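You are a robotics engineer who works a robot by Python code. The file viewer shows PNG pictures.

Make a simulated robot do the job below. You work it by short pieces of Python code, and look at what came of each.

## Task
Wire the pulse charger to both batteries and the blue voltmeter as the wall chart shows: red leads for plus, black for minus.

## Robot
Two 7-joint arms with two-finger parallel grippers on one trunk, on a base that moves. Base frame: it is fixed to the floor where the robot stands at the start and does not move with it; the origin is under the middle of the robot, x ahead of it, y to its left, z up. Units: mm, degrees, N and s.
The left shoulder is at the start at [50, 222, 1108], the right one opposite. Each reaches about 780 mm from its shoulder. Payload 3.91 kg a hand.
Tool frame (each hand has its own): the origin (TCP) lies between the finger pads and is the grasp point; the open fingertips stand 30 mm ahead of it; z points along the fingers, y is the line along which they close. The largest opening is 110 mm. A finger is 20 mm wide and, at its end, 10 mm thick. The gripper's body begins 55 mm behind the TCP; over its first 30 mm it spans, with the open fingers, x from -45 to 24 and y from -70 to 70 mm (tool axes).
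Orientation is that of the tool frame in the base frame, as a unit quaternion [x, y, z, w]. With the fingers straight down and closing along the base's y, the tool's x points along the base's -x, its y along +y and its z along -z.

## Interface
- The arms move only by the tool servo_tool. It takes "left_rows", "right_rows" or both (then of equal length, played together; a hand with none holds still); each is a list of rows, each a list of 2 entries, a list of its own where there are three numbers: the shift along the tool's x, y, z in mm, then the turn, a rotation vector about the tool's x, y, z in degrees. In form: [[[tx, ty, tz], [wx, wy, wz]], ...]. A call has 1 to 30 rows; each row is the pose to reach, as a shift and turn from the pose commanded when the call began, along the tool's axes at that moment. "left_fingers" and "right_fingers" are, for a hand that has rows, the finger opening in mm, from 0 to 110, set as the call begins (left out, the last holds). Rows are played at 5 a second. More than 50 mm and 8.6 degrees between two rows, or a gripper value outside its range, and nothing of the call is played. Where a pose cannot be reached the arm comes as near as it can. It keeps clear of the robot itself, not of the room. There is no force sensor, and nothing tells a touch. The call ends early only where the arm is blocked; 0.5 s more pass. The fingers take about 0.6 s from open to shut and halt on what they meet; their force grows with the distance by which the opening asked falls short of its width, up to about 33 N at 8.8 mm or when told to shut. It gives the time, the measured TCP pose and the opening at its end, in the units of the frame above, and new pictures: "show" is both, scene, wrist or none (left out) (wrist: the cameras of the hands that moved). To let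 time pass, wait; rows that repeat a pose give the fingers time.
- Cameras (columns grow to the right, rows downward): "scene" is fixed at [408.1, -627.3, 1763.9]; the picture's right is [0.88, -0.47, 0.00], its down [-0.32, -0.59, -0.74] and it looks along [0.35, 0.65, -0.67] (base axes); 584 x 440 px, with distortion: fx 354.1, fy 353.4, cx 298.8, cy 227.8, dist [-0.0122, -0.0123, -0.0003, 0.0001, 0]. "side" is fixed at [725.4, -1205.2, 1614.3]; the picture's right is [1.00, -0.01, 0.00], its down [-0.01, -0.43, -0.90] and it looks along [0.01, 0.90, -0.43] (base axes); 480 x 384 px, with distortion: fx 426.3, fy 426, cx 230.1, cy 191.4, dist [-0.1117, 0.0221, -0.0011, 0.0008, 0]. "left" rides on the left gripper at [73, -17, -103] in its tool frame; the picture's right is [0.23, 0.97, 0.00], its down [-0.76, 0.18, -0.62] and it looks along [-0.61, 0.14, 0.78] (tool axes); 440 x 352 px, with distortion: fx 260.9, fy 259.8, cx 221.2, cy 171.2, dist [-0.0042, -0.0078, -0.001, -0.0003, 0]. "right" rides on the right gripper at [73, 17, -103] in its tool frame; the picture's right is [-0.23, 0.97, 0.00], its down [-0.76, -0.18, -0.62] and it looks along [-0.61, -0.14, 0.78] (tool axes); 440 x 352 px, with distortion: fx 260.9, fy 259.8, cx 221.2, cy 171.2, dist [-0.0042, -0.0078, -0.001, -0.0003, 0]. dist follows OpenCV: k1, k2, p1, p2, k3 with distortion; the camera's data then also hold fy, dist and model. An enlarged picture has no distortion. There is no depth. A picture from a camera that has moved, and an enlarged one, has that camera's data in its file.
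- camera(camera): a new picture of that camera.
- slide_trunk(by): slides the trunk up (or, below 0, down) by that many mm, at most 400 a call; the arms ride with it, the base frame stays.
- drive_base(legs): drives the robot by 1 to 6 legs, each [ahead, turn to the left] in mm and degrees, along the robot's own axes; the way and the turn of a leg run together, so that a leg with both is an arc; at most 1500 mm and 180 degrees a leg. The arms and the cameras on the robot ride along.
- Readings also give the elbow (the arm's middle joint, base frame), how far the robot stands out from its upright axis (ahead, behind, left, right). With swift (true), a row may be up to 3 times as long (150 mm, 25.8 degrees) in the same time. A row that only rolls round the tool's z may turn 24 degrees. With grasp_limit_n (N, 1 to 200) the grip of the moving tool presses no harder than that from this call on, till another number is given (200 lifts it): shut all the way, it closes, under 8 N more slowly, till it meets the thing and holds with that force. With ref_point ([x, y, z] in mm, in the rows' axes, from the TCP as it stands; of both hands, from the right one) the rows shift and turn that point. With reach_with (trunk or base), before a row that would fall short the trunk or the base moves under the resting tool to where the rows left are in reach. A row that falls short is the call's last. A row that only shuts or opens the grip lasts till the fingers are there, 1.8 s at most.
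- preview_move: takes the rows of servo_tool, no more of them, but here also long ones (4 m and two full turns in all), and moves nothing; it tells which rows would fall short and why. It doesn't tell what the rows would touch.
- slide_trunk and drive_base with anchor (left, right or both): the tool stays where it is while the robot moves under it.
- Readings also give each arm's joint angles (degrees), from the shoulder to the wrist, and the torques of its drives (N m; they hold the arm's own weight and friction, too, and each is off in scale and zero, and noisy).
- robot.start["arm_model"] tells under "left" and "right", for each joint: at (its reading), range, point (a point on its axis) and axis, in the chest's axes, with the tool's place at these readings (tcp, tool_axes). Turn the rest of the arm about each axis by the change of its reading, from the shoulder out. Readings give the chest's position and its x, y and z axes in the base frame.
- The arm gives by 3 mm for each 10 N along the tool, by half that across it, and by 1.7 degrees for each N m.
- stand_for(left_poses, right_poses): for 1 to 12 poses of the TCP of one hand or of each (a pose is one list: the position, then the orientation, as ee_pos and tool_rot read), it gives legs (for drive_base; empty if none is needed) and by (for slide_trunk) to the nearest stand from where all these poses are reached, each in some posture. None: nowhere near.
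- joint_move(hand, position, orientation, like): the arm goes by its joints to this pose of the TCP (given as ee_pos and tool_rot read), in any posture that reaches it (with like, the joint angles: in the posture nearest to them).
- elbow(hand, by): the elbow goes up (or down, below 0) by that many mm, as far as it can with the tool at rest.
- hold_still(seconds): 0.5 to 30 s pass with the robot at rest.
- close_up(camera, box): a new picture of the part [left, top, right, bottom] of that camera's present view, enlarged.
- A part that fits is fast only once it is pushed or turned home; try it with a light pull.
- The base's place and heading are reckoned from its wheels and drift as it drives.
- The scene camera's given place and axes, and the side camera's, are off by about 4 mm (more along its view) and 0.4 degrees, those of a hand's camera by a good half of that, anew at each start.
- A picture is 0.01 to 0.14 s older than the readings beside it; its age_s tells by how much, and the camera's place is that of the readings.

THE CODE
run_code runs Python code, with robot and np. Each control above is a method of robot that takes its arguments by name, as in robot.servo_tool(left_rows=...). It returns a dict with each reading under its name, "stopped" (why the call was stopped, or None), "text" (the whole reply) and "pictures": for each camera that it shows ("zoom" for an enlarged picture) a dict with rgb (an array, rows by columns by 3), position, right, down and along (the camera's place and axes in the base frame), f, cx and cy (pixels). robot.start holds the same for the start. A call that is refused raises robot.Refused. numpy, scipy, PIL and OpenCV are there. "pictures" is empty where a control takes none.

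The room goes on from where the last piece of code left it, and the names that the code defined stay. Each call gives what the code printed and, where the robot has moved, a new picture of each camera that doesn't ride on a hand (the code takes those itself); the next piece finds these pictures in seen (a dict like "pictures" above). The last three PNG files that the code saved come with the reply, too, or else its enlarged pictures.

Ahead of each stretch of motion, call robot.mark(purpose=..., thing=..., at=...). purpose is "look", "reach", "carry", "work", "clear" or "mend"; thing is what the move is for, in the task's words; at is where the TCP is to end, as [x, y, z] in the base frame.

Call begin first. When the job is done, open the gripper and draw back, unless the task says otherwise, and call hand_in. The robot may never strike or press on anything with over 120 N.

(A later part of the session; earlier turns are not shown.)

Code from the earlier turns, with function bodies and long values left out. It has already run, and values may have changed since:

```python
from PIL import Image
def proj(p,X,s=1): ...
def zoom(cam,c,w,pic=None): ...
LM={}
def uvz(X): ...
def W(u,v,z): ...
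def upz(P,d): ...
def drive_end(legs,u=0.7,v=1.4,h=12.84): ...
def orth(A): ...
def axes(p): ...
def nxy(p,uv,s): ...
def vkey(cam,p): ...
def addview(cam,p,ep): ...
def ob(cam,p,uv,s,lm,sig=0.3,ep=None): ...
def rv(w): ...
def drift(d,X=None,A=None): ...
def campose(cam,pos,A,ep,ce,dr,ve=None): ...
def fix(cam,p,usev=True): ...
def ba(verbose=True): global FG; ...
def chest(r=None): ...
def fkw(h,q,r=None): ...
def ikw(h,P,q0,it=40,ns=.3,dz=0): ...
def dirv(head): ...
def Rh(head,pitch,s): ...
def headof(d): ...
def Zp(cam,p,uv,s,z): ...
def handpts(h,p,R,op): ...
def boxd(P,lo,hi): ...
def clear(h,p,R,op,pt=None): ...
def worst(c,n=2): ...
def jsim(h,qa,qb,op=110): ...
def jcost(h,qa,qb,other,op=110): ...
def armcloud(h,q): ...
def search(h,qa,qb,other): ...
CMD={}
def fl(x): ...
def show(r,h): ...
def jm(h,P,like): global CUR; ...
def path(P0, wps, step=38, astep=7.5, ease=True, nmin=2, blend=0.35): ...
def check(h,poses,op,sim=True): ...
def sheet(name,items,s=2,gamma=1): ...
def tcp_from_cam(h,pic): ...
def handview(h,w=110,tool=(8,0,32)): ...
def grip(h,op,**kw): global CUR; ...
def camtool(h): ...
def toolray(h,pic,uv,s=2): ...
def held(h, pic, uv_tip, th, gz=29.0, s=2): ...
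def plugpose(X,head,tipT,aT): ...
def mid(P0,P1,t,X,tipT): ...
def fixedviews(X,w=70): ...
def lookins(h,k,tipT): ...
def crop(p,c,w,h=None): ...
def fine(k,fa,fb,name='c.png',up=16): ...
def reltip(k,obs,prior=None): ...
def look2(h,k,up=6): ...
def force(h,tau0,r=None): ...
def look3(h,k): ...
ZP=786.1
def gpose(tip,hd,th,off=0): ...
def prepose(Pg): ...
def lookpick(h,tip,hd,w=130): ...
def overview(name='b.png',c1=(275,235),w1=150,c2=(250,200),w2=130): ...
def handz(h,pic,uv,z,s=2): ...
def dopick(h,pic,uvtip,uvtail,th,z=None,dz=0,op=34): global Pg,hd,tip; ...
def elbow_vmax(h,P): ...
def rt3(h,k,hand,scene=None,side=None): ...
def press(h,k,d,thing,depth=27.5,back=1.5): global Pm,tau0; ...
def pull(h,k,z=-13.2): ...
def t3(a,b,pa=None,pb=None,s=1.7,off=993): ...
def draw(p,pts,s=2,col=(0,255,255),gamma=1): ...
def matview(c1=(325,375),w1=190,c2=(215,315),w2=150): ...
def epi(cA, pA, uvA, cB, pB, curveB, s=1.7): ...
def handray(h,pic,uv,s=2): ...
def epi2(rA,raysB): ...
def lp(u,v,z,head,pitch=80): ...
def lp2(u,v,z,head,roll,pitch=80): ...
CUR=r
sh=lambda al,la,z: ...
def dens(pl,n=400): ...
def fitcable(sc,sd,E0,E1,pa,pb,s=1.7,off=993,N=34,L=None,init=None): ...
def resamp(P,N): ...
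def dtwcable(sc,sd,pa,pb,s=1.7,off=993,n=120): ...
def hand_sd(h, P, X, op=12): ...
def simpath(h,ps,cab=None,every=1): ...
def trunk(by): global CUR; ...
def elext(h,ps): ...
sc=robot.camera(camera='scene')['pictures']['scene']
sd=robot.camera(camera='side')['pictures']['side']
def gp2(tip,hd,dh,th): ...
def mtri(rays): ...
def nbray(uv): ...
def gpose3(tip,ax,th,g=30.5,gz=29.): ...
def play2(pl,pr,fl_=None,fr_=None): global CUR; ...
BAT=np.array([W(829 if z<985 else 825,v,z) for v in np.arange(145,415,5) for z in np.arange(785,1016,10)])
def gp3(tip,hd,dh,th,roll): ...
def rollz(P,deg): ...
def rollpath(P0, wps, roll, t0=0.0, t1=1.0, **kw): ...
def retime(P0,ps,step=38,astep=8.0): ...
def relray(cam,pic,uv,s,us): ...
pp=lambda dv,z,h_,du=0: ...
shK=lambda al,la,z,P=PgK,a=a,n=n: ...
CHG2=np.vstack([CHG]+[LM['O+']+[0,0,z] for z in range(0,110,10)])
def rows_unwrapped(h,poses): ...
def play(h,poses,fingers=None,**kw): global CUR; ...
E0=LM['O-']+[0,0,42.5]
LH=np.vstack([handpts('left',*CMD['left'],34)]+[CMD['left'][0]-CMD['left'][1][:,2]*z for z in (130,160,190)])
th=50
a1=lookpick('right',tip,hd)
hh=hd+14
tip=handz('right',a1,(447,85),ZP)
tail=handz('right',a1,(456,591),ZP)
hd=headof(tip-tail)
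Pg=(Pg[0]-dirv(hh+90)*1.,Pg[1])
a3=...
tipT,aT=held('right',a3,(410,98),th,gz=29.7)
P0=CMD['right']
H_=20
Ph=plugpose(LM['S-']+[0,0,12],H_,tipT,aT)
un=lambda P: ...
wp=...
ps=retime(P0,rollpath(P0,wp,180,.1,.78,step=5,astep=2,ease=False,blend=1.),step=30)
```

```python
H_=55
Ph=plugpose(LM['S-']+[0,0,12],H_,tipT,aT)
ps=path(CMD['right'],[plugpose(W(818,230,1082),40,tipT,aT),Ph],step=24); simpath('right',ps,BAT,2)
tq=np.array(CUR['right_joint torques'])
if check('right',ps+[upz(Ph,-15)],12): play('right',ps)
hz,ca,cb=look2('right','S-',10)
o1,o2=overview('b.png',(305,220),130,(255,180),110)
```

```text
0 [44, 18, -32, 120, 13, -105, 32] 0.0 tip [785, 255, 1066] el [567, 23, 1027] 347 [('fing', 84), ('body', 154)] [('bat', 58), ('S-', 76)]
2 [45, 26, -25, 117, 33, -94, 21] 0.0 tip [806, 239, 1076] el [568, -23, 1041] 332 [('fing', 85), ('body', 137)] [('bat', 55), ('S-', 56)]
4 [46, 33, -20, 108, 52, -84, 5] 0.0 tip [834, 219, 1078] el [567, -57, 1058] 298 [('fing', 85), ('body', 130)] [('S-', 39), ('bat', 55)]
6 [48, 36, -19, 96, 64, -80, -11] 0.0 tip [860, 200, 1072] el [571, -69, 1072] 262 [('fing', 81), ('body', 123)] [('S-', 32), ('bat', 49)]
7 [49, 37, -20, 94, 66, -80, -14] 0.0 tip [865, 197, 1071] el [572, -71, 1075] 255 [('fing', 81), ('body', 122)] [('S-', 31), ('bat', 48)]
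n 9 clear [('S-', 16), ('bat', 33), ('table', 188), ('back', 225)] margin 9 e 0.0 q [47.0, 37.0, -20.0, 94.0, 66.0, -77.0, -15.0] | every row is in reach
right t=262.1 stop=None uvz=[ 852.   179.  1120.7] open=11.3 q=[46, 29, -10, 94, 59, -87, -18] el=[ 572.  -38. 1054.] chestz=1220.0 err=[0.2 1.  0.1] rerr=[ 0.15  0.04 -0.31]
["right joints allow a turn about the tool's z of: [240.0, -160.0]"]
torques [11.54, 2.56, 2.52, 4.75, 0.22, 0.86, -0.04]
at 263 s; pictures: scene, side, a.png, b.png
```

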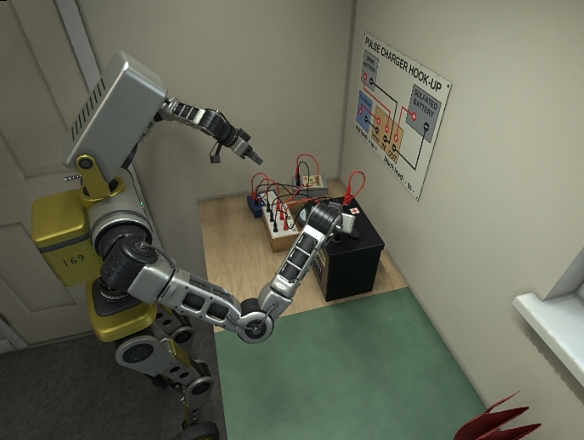

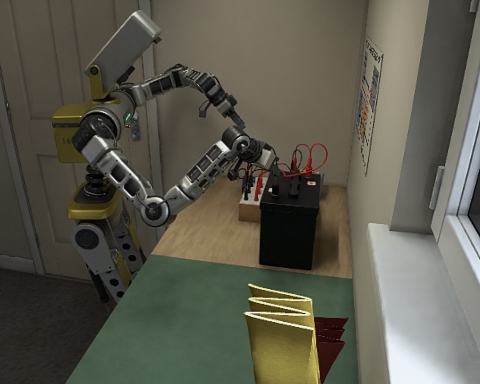

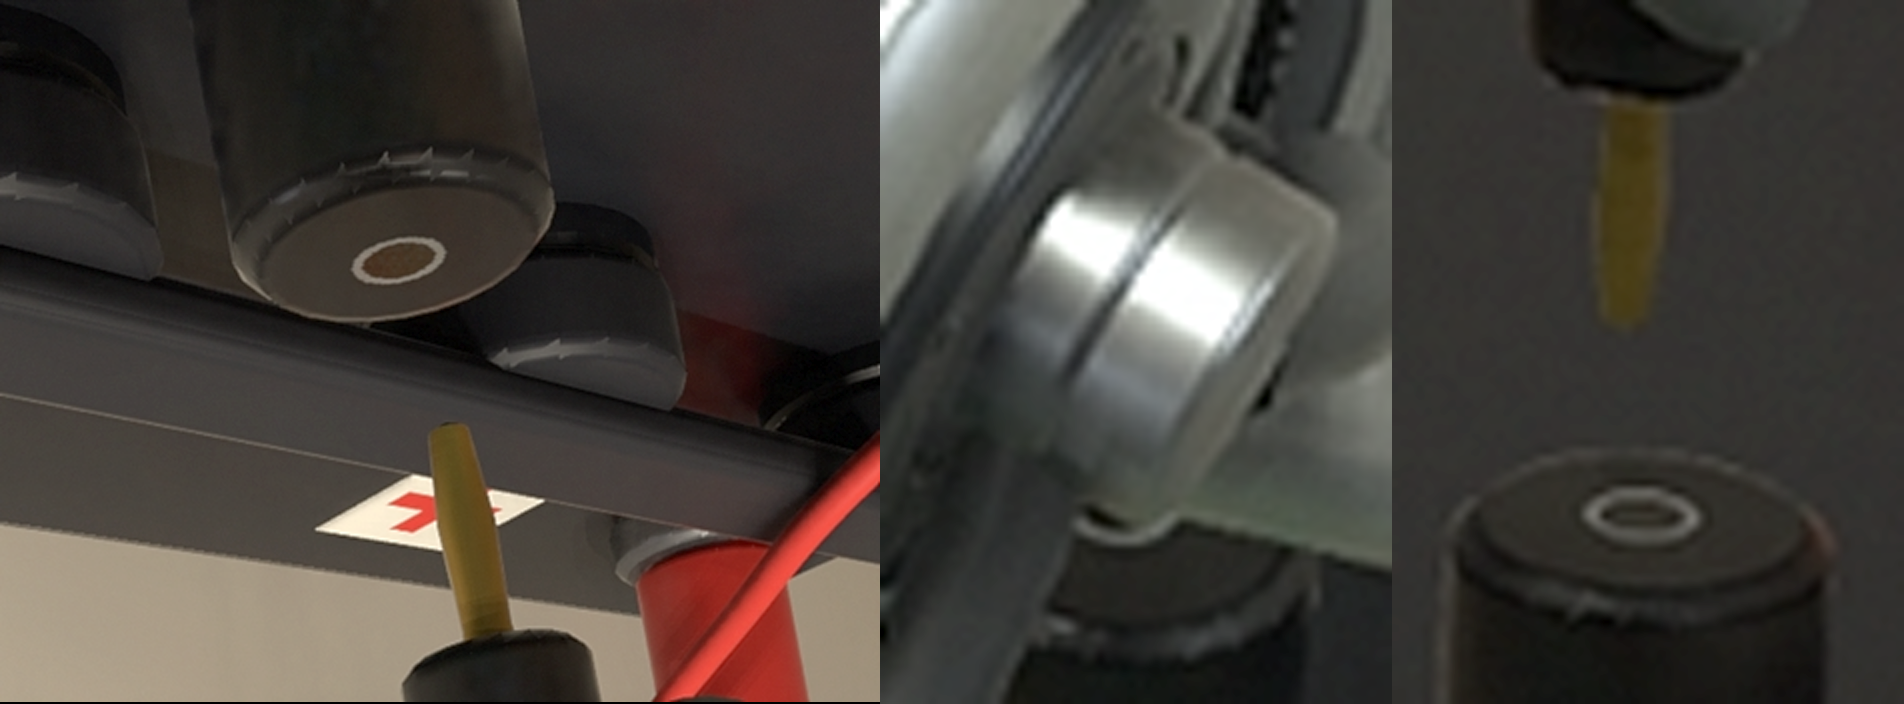

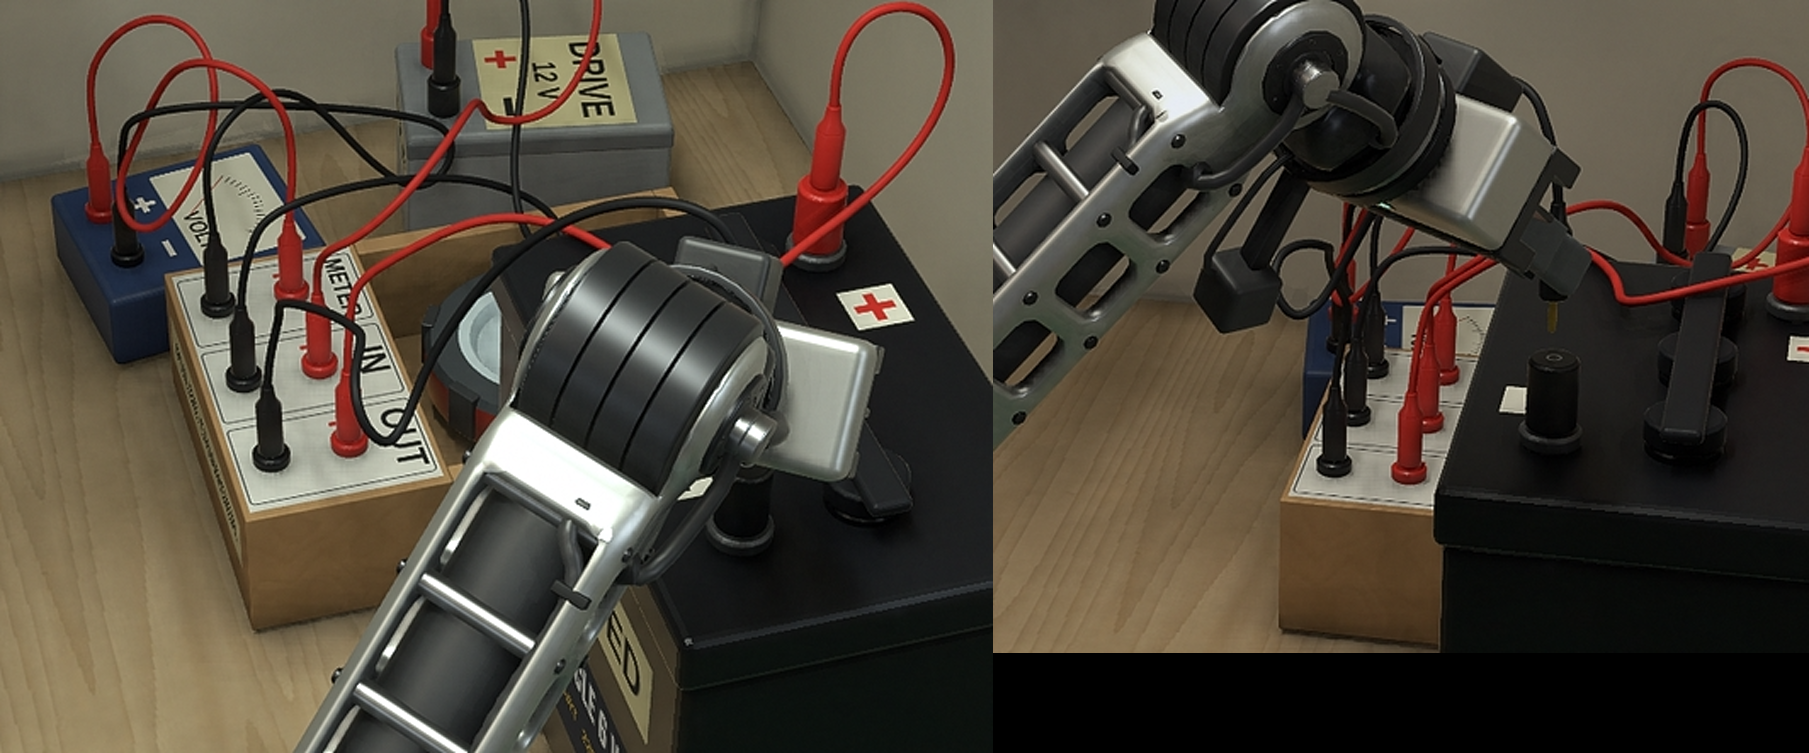

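```python
d=rt3('right','S-',((449,427),(398,260)),None,((1624,321),(1641,515)))
cpos=np.array(fix('scene',sc)['position'])
for h_ in (50,45,40,35,30,25,20):
    P=plugpose(LM['S-']+[0,0,7],h_,tipT,aT); T_=LM['S-']+[0,0,7]; u_=(cpos-T_)/np.linalg.norm(cpos-T_)
    print(h_,hand_sd('right',P,np.array([T_+u_*t for t in np.arange(5,330,4)]),11.3))
```

```text
by kinematics [-0.  0. 12.] tipT now [23.48 -0.39 48.7 ]
tip-socket uvz [-1.49  0.29 11.97] res [0.06, 0.2]
50 {'fing': 8, 'body': -9, 'mot': -5, 'cam': 55, 'brk': 42, 'wr': -11}
45 {'fing': 8, 'body': -11, 'mot': 1, 'cam': 62, 'brk': 52, 'wr': -1}
40 {'fing': 8, 'body': -14, 'mot': 8, 'cam': 69, 'brk': 63, 'wr': 6}
35 {'fing': 8, 'body': -16, 'mot': 15, 'cam': 77, 'brk': 72, 'wr': 16}
30 {'fing': 7, 'body': -11, 'mot': 22, 'cam': 84, 'brk': 82, 'wr': 25}
25 {'fing': 7, 'body': -6, 'mot': 28, 'cam': 92, 'brk': 91, 'wr': 34}
20 {'fing': 7, 'body': 0, 'mot': 35, 'cam': 99, 'brk': 100, 'wr': 43}
at 263 s; pictures: none, as the robot has not moved
```

```python
tau0=np.array(CUR['right_joint torques']); P0=CMD['right']; Pm=(P0[0]-d,P0[1])
robot.mark(purpose='work',thing='black lead, SULFATED battery minus',at=fl(Pm[0]-[0,0,15]))
play('right',[(Pm[0]+[0,0,z_],Pm[1]) for z_ in (7.5,3,0,-2,-3)]); print('F',force('right',tau0))
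hz,ca,cb=look2('right','S-',0)
```

```text
right t=263.8 stop=None uvz=[ 852.6  178.6 1104.8] open=11.3 q=[44, 29, -10, 94, 59, -85, -19] el=[ 566.  -40. 1046.] chestz=1220.0 err=[-0.7  0.8 -0.8] rerr=[ 0.14  0.15 -0.15]
["right joints allow a turn about the tool's z of: [240.0, -160.0]"]
F [ 1.02  0.81 -0.4 ]
torques [11.25, 2.62, 3.07, 5.04, 0.12, 0.78, -0.08]
at 264 s; pictures: scene, side, a.png
```

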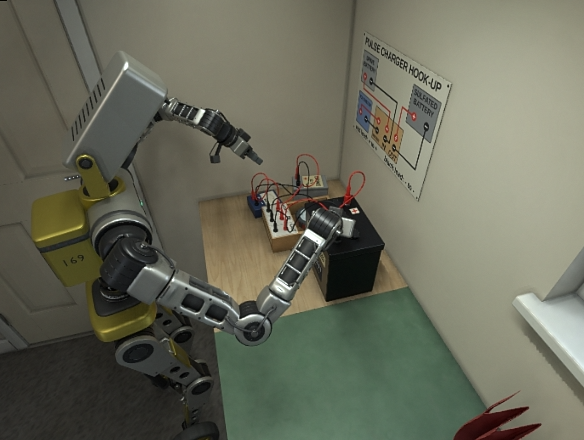

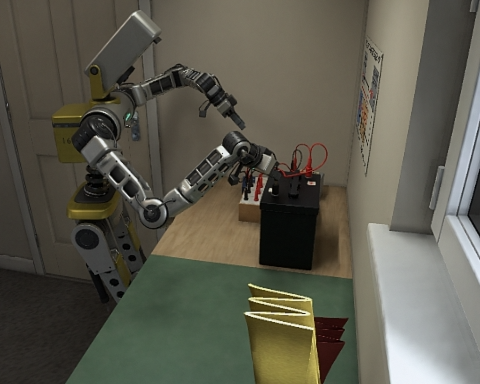

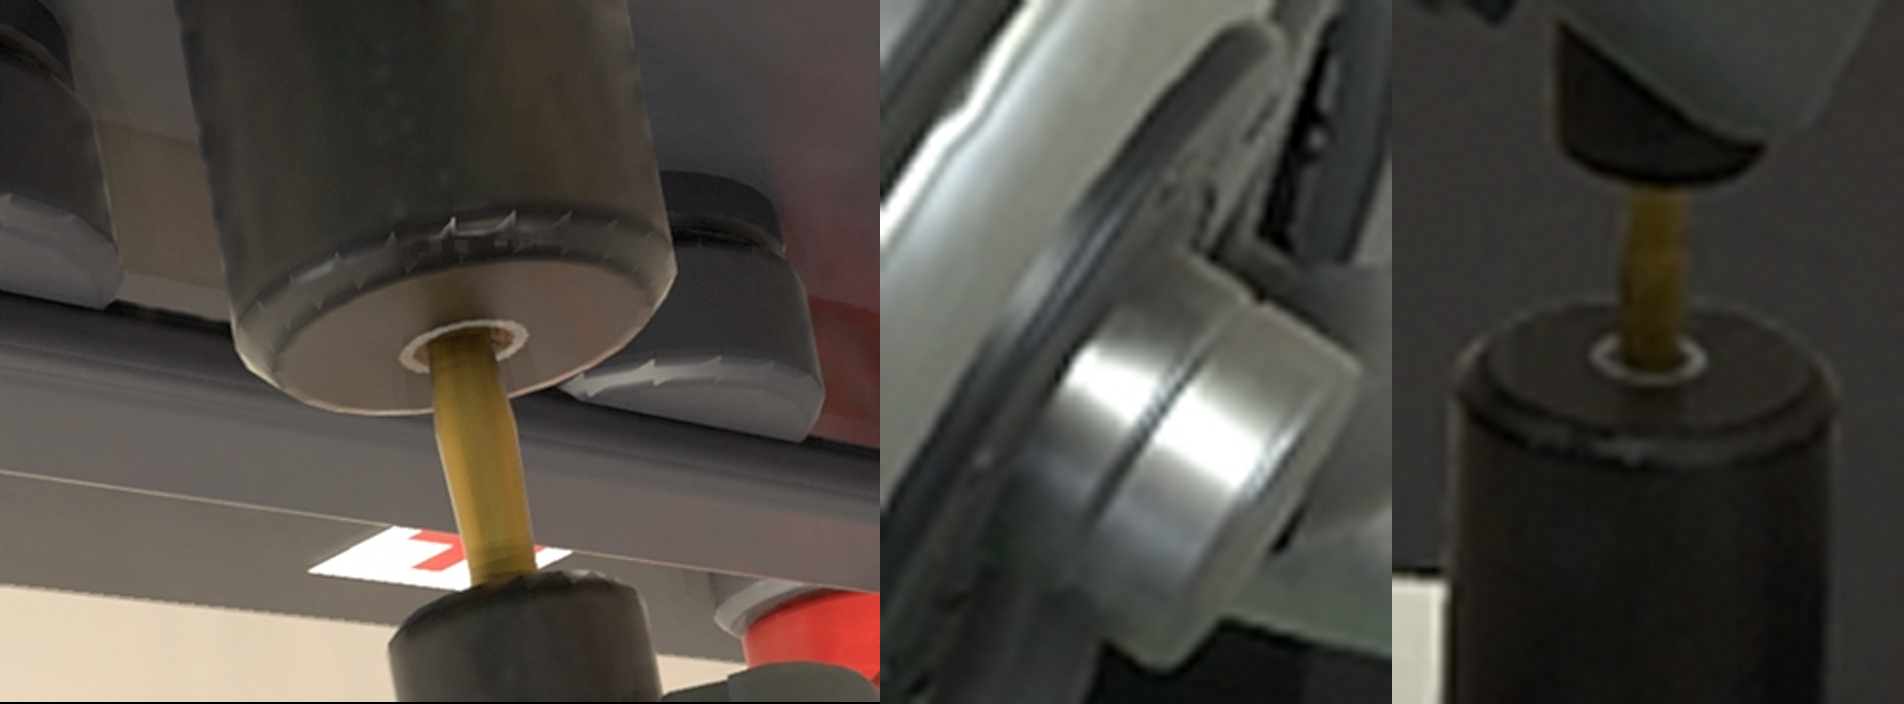

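```python
hv=Pm[1][:,2]*[1,1,0]; hv/=np.linalg.norm(hv); depth=29.5
play('right',[(Pm[0]+[0,0,z_]-hv*1.5*min(max((-z_-11)/14,0),1),Pm[1]) for z_ in (-7,-11,-15,-19,-23,-depth+1.5,-depth)]); print('F',force('right',tau0))
hz=look3('right','S-')
```

```text
right t=265.4 stop=None uvz=[ 852.3  176.3 1090.7] open=11.3 q=[41, 29, -10, 94, 59, -82, -21] el=[ 558.  -43. 1039.] chestz=1219.1 err=[-0.1 -0.2 11.6] rerr=[ 1.13 -1.21  0.26]
["right joints allow a turn about the tool's z of: [240.0, -160.0]"]
F [-0.98  3.02 16.7 ]
at 265 s; pictures: scene, side, a.png
```

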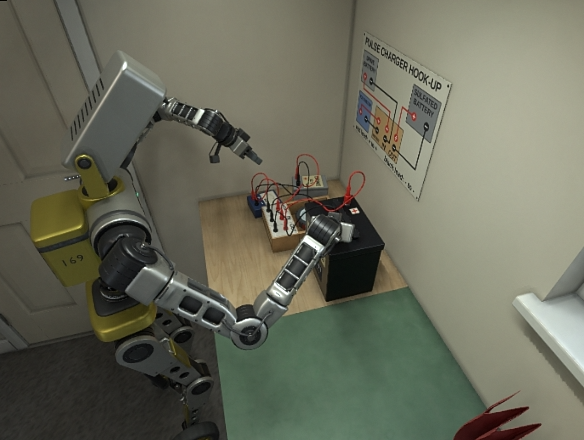

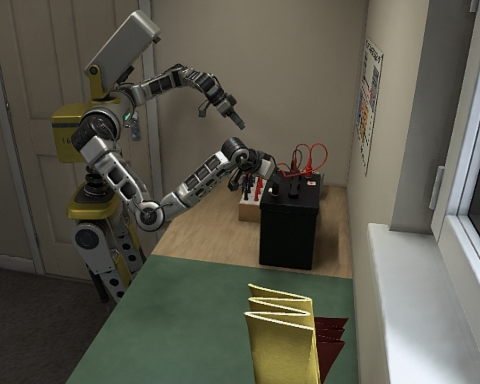

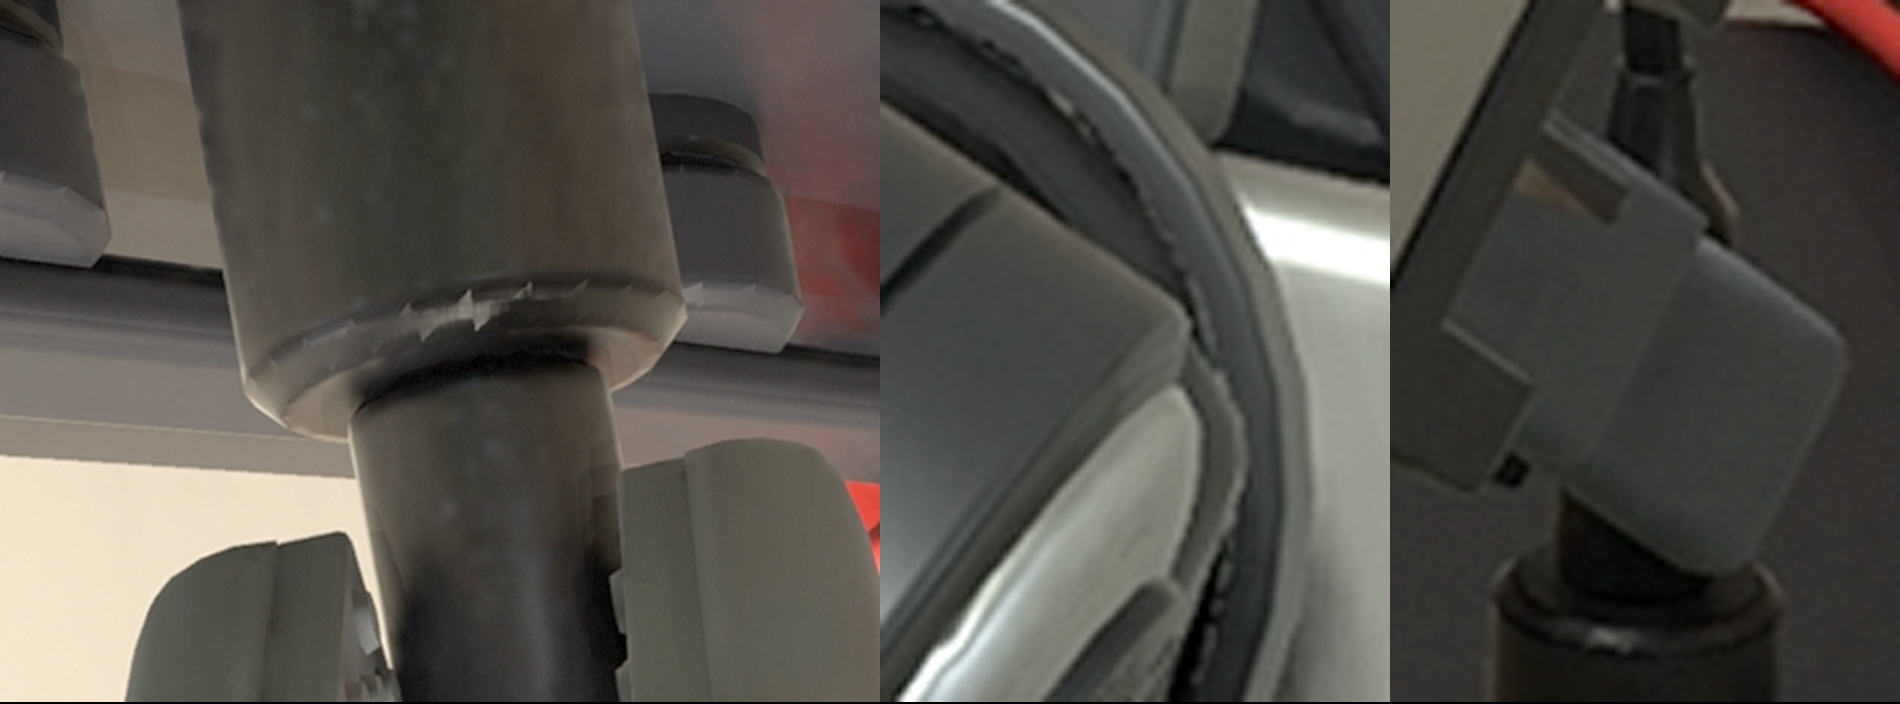

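```python
play('right',[(Pm[0]+[0,0,z_]-hv*1.5,Pm[1]) for z_ in (-32,-33.5)]); print('F',force('right',tau0))
zz=handview('right',74,tool=tuple(tipT-aT*15)); sheet('c.png',[('right',zz,[])],gamma=.7)
hz=pull('right','S-',-13)
```

```text
right t=266.1 stop=None uvz=[ 852.   176.  1090.5] open=11.3 q=[41, 29, -10, 95, 59, -81, -21] el=[ 556.  -39. 1036.] chestz=1219.1 err=[-0.5 -0.5 15.4] rerr=[ 1.39 -1.78  0.21]
["right joints allow a turn about the tool's z of: [240.0, -160.0]"]
F [ 0.33  2.85 22.34]
right t=267.1 stop=None uvz=[ 853.1  178.3 1092. ] open=11.3 q=[43, 29, -11, 94, 59, -84, -20] el=[ 561.  -41. 1041.] chestz=1219.9 err=[-0.2  0.6 -3.6] rerr=[-0.4   0.41 -0.05]
["right joints allow a turn about the tool's z of: [240.0, -160.0]"]
F [-0.61 -0.16 -6.03]
at 267 s; pictures: scene, side, c.png, a.png
```

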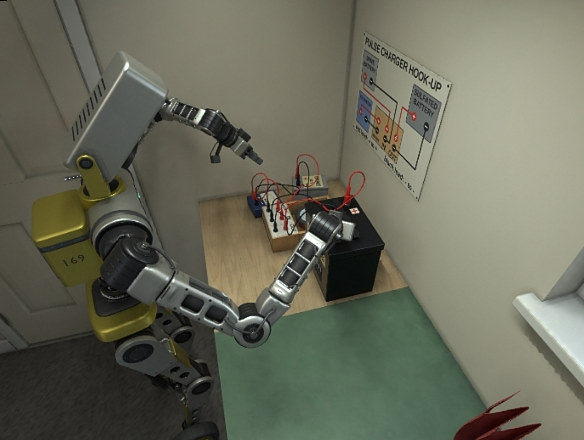

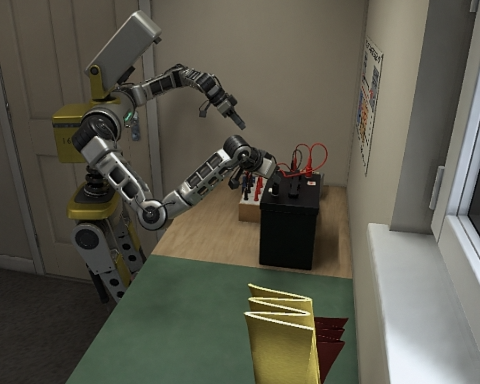

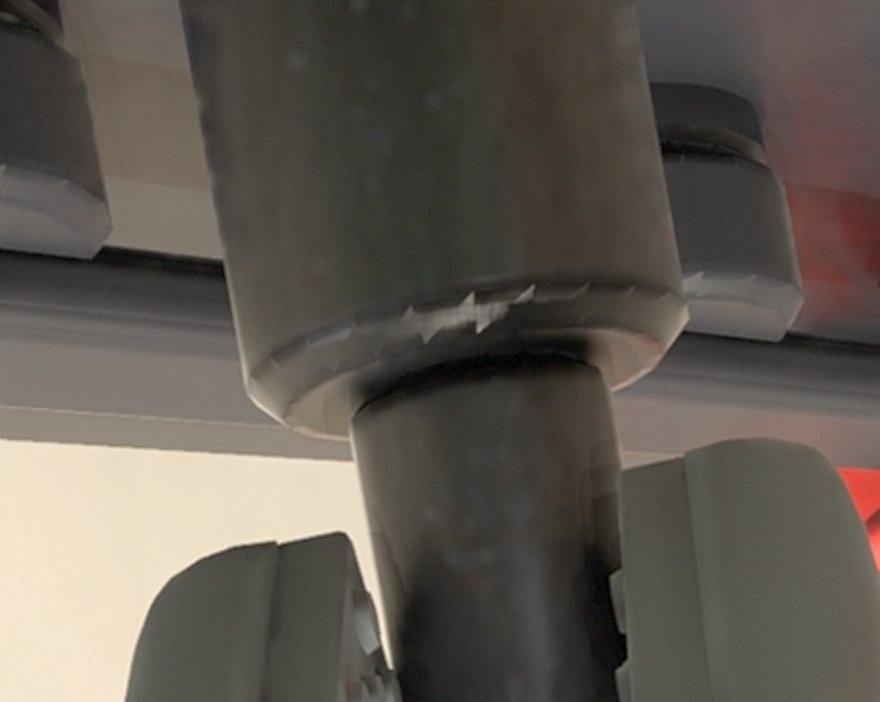

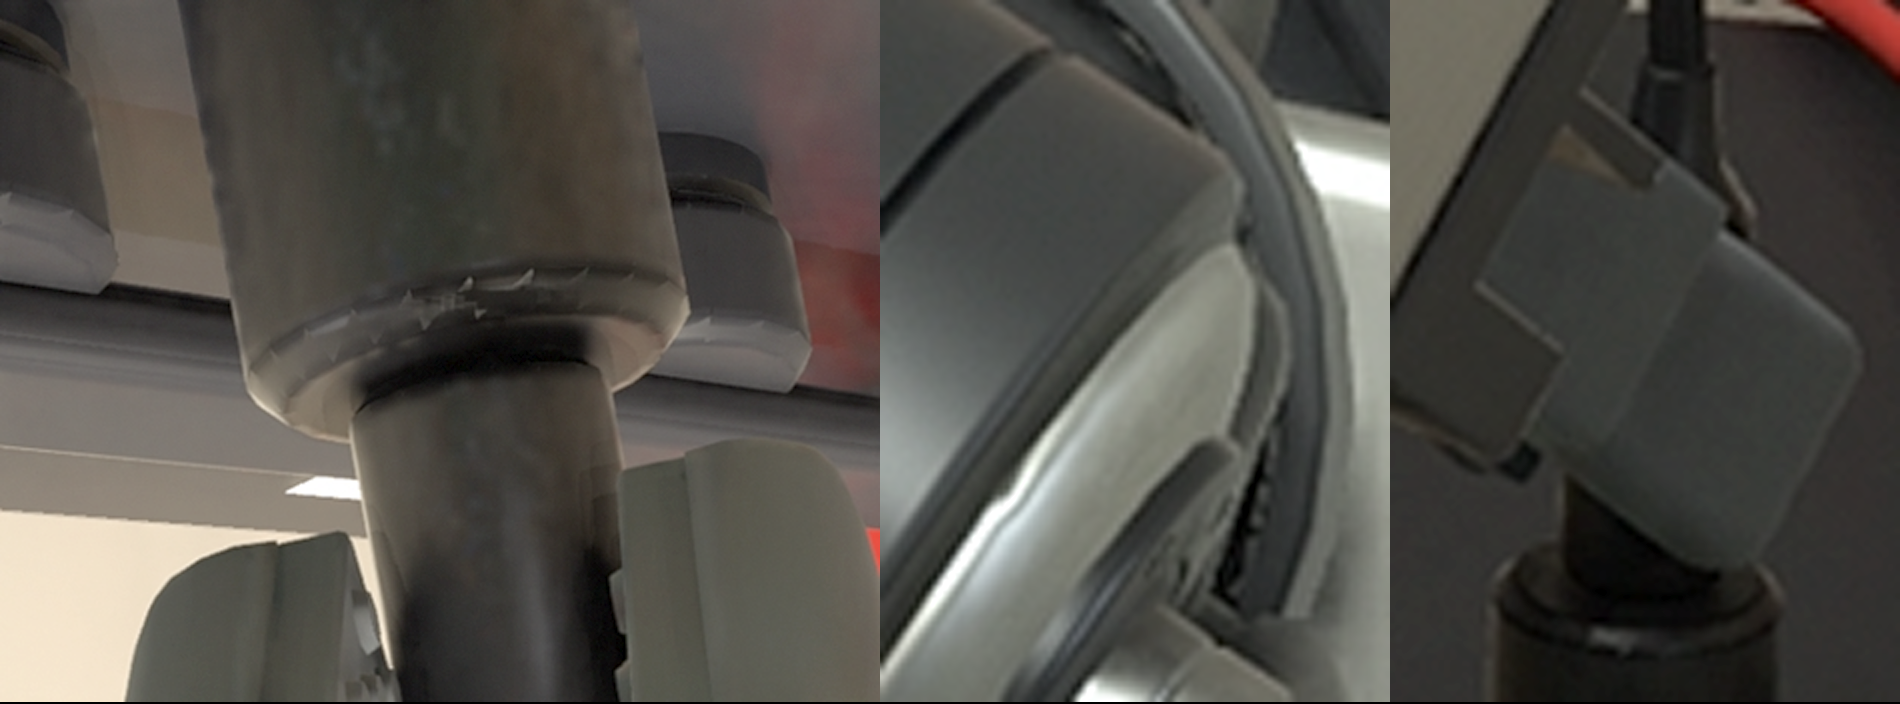

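```python
P0=(Pm[0]+[0,0,-16],Pm[1]); P1=(P0[0]-P0[1][:,2]*55,P0[1]); P2=(W(715,0,1100),Rh(50,48,-1))
ps=path(P0,[P1,P2]); simpath('right',ps,BAT,2)
if check('right',ps,40):
    robot.mark(purpose='clear',thing='black lead, SULFATED battery minus',at=fl(P2[0]))
    play('right',[P0,P0],40); play('right',ps)
o1,o2=overview('b.png',(308,200),140,(283,175),110)
zc=zoom('scene',(403,115),215); sheet('a.png',[('scene',zc,[])],s=2)
```

```text
0 [43, 32, -10, 96, 61, -85, -18] 0.0 tip [858, 184, 1056] el [560, -54, 1046] 253 [('fing', 65), ('body', 110)] [('S-', 16), ('bat', 33)]
2 [37, 42, -4, 106, 70, -88, -14] 0.0 tip [816, 128, 1072] el [533, -108, 1055] 242 [('fing', 82), ('body', 158)] [('bat', 51), ('S-', 71)]
4 [22, 54, 6, 114, 78, -86, -13] 0.0 tip [771, 70, 1060] el [481, -164, 1065] 223 [('fing', 116), ('body', 201)] [('bat', 89), ('S-', 130)]
6 [3, 59, 24, 119, 84, -86, -15] 0.0 tip [732, 21, 1050] el [429, -195, 1074] 196 [('fing', 160), ('body', 238)] [('bat', 140), ('S-', 188)]
7 [-1, 59, 27, 120, 85, -86, -16] 0.0 tip [725, 12, 1048] el [420, -200, 1076] 190 [('fing', 169), ('body', 245)] [('bat', 149), ('S-', 198)]
n 8 clear [('S-', 20), ('bat', 33), ('table', 207), ('back', 232)] margin 24 e 0.0 q [-1.0, 59.0, 27.0, 120.0, 85.0, -86.0, -16.0] | every row is in reach
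right t=267.8 stop=None uvz=[ 853.1  178.3 1092.4] open=40.6 q=[43, 29, -11, 94, 59, -83, -20] el=[ 560.  -42. 1041.] chestz=1220.2 err=[-0.2  0.5 -0.2] rerr=[ 0.01 -0.11  0.11]
["right joints allow a turn about the tool's z of: [240.0, -160.0]"]
right t=269.9 stop=None uvz=[ 712.6   -0.5 1098.4] open=40.6 q=[8, 50, 27, 120, 79, -97, -18] el=[ 435. -165. 1038.] chestz=1220.3 err=[-2.4 -0.5 -1.6] rerr=[-0.17 -0.01  0.01]
["right joints allow a turn about the tool's z of: [190.0, -150.0]"]
at 270 s; pictures: scene, side, b.png, a.png
```

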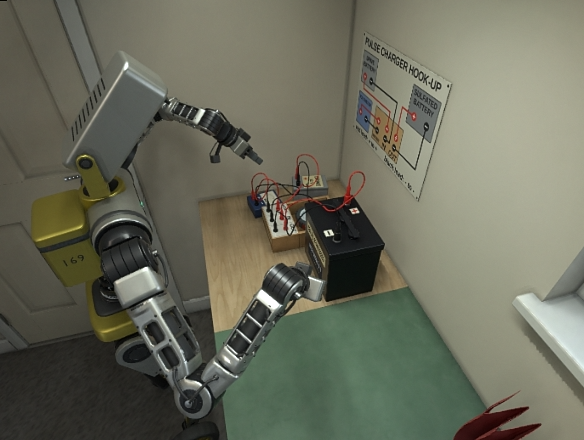

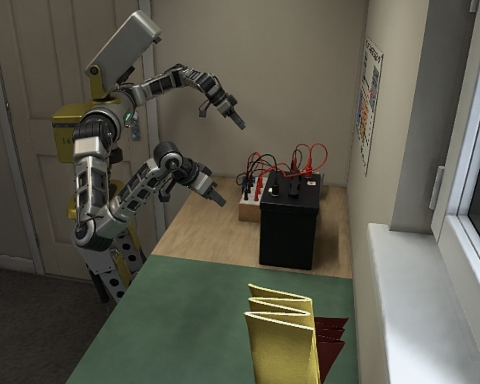

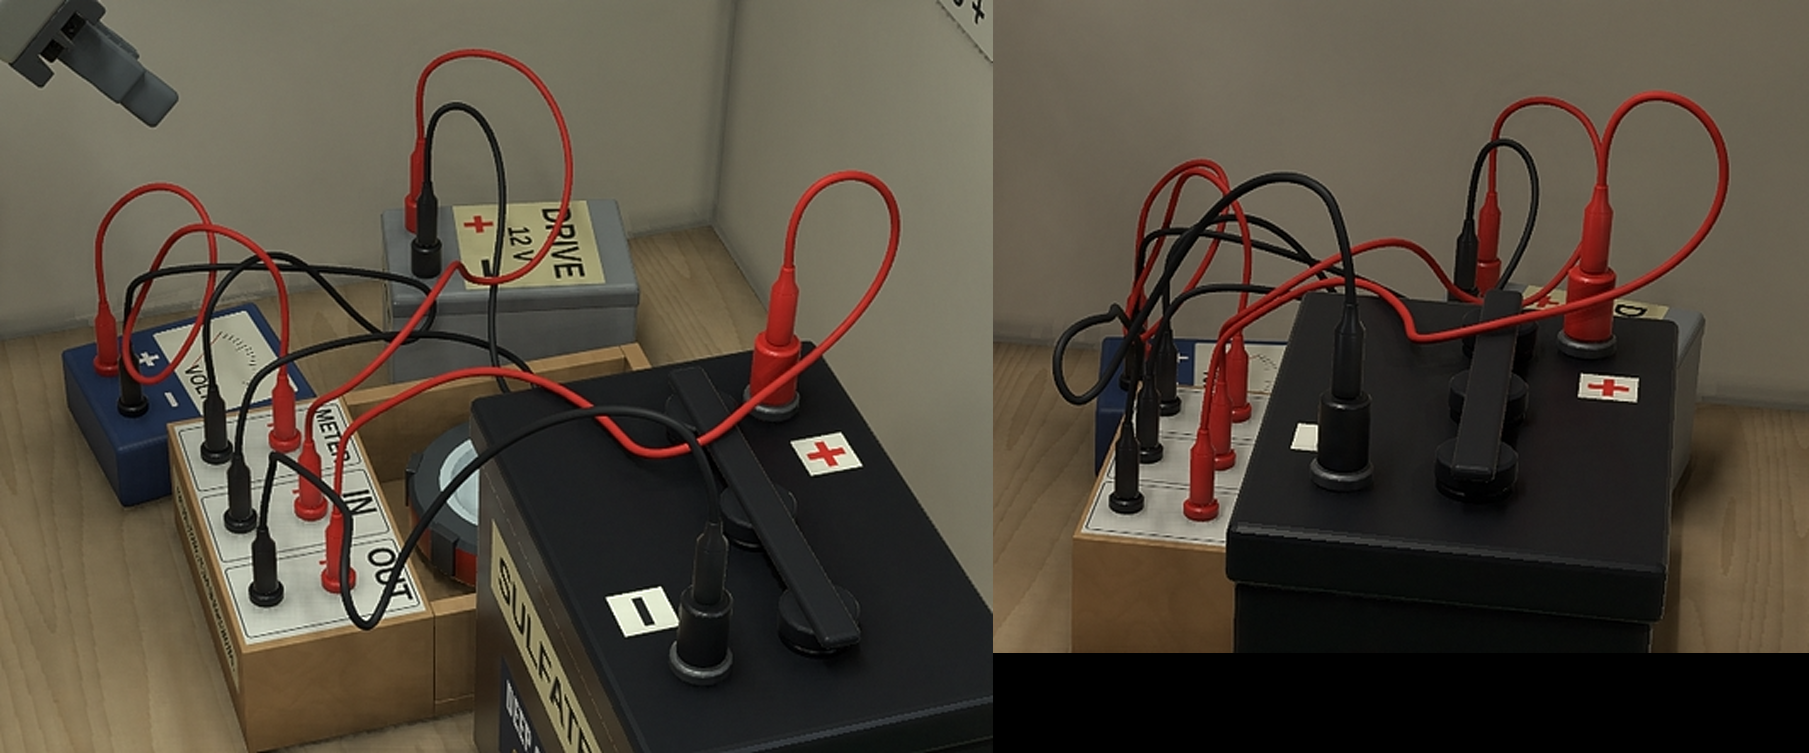

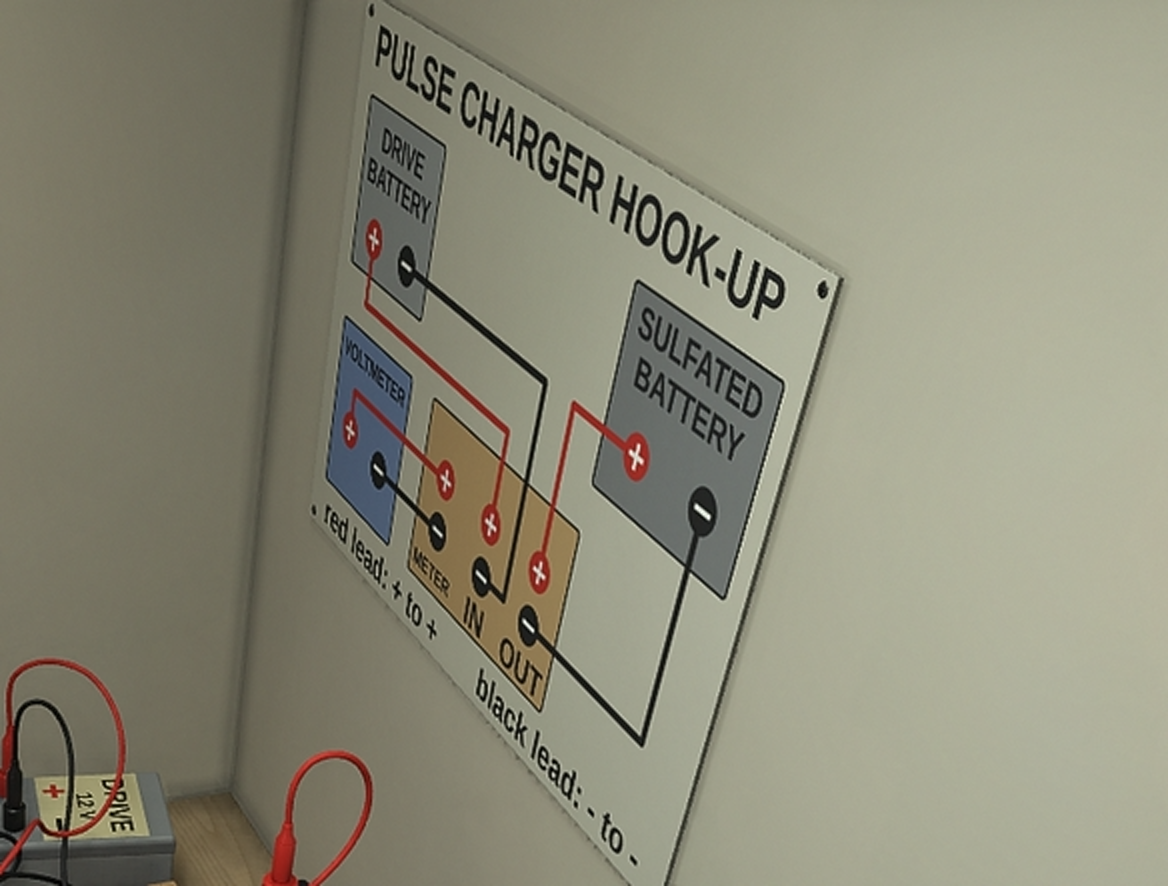

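```python
z1=zoom('scene',proj(fix('scene',sc),W(735,585,875)),62); z2=zoom('side',proj(fix('side',sd),W(735,570,880)),44)
mk=[LM[k]+[0,0,42.5] for k in LM if k in('M-','M+','I-','I+','O-','O+','V-','V+','D-','D+','S-','S+')]
sheet('a.png',[('scene',z1,mk),('side',z2,mk)],s=1.7,gamma=.7)
Lh=robot.camera(camera='left')['pictures']['left']; Rr=robot.camera(camera='right')['pictures']['right']
zd=zoom('left',proj(fix('left',Lh),(LM['D-']+LM['D+'])/2+[0,0,15]),80); zs=zoom('right',proj(fix('right',Rr),(LM['S-']+LM['S+'])/2+[0,0,15]),90)
sheet('b.png',[('left',zd,[]),('right',zs,[])],s=2,gamma=.7)
s0=robot.start['pictures']; sc1=robot.camera(camera='scene')['pictures']['scene']; sd1=robot.camera(camera='side')['pictures']['side']
pad=lambda i:np.pad(i,((0,440-i.shape[0]),(0,0),(0,0)))
Image.fromarray(np.vstack([np.hstack([s0['scene']['rgb'],pad(s0['side']['rgb'])]),np.hstack([sc1['rgb'],pad(sd1['rgb'])])]).astype(np.uint8)).resize((1596,1320)).save('c.png')
```

```text
at 270 s; pictures: a.png, b.png, c.png
```

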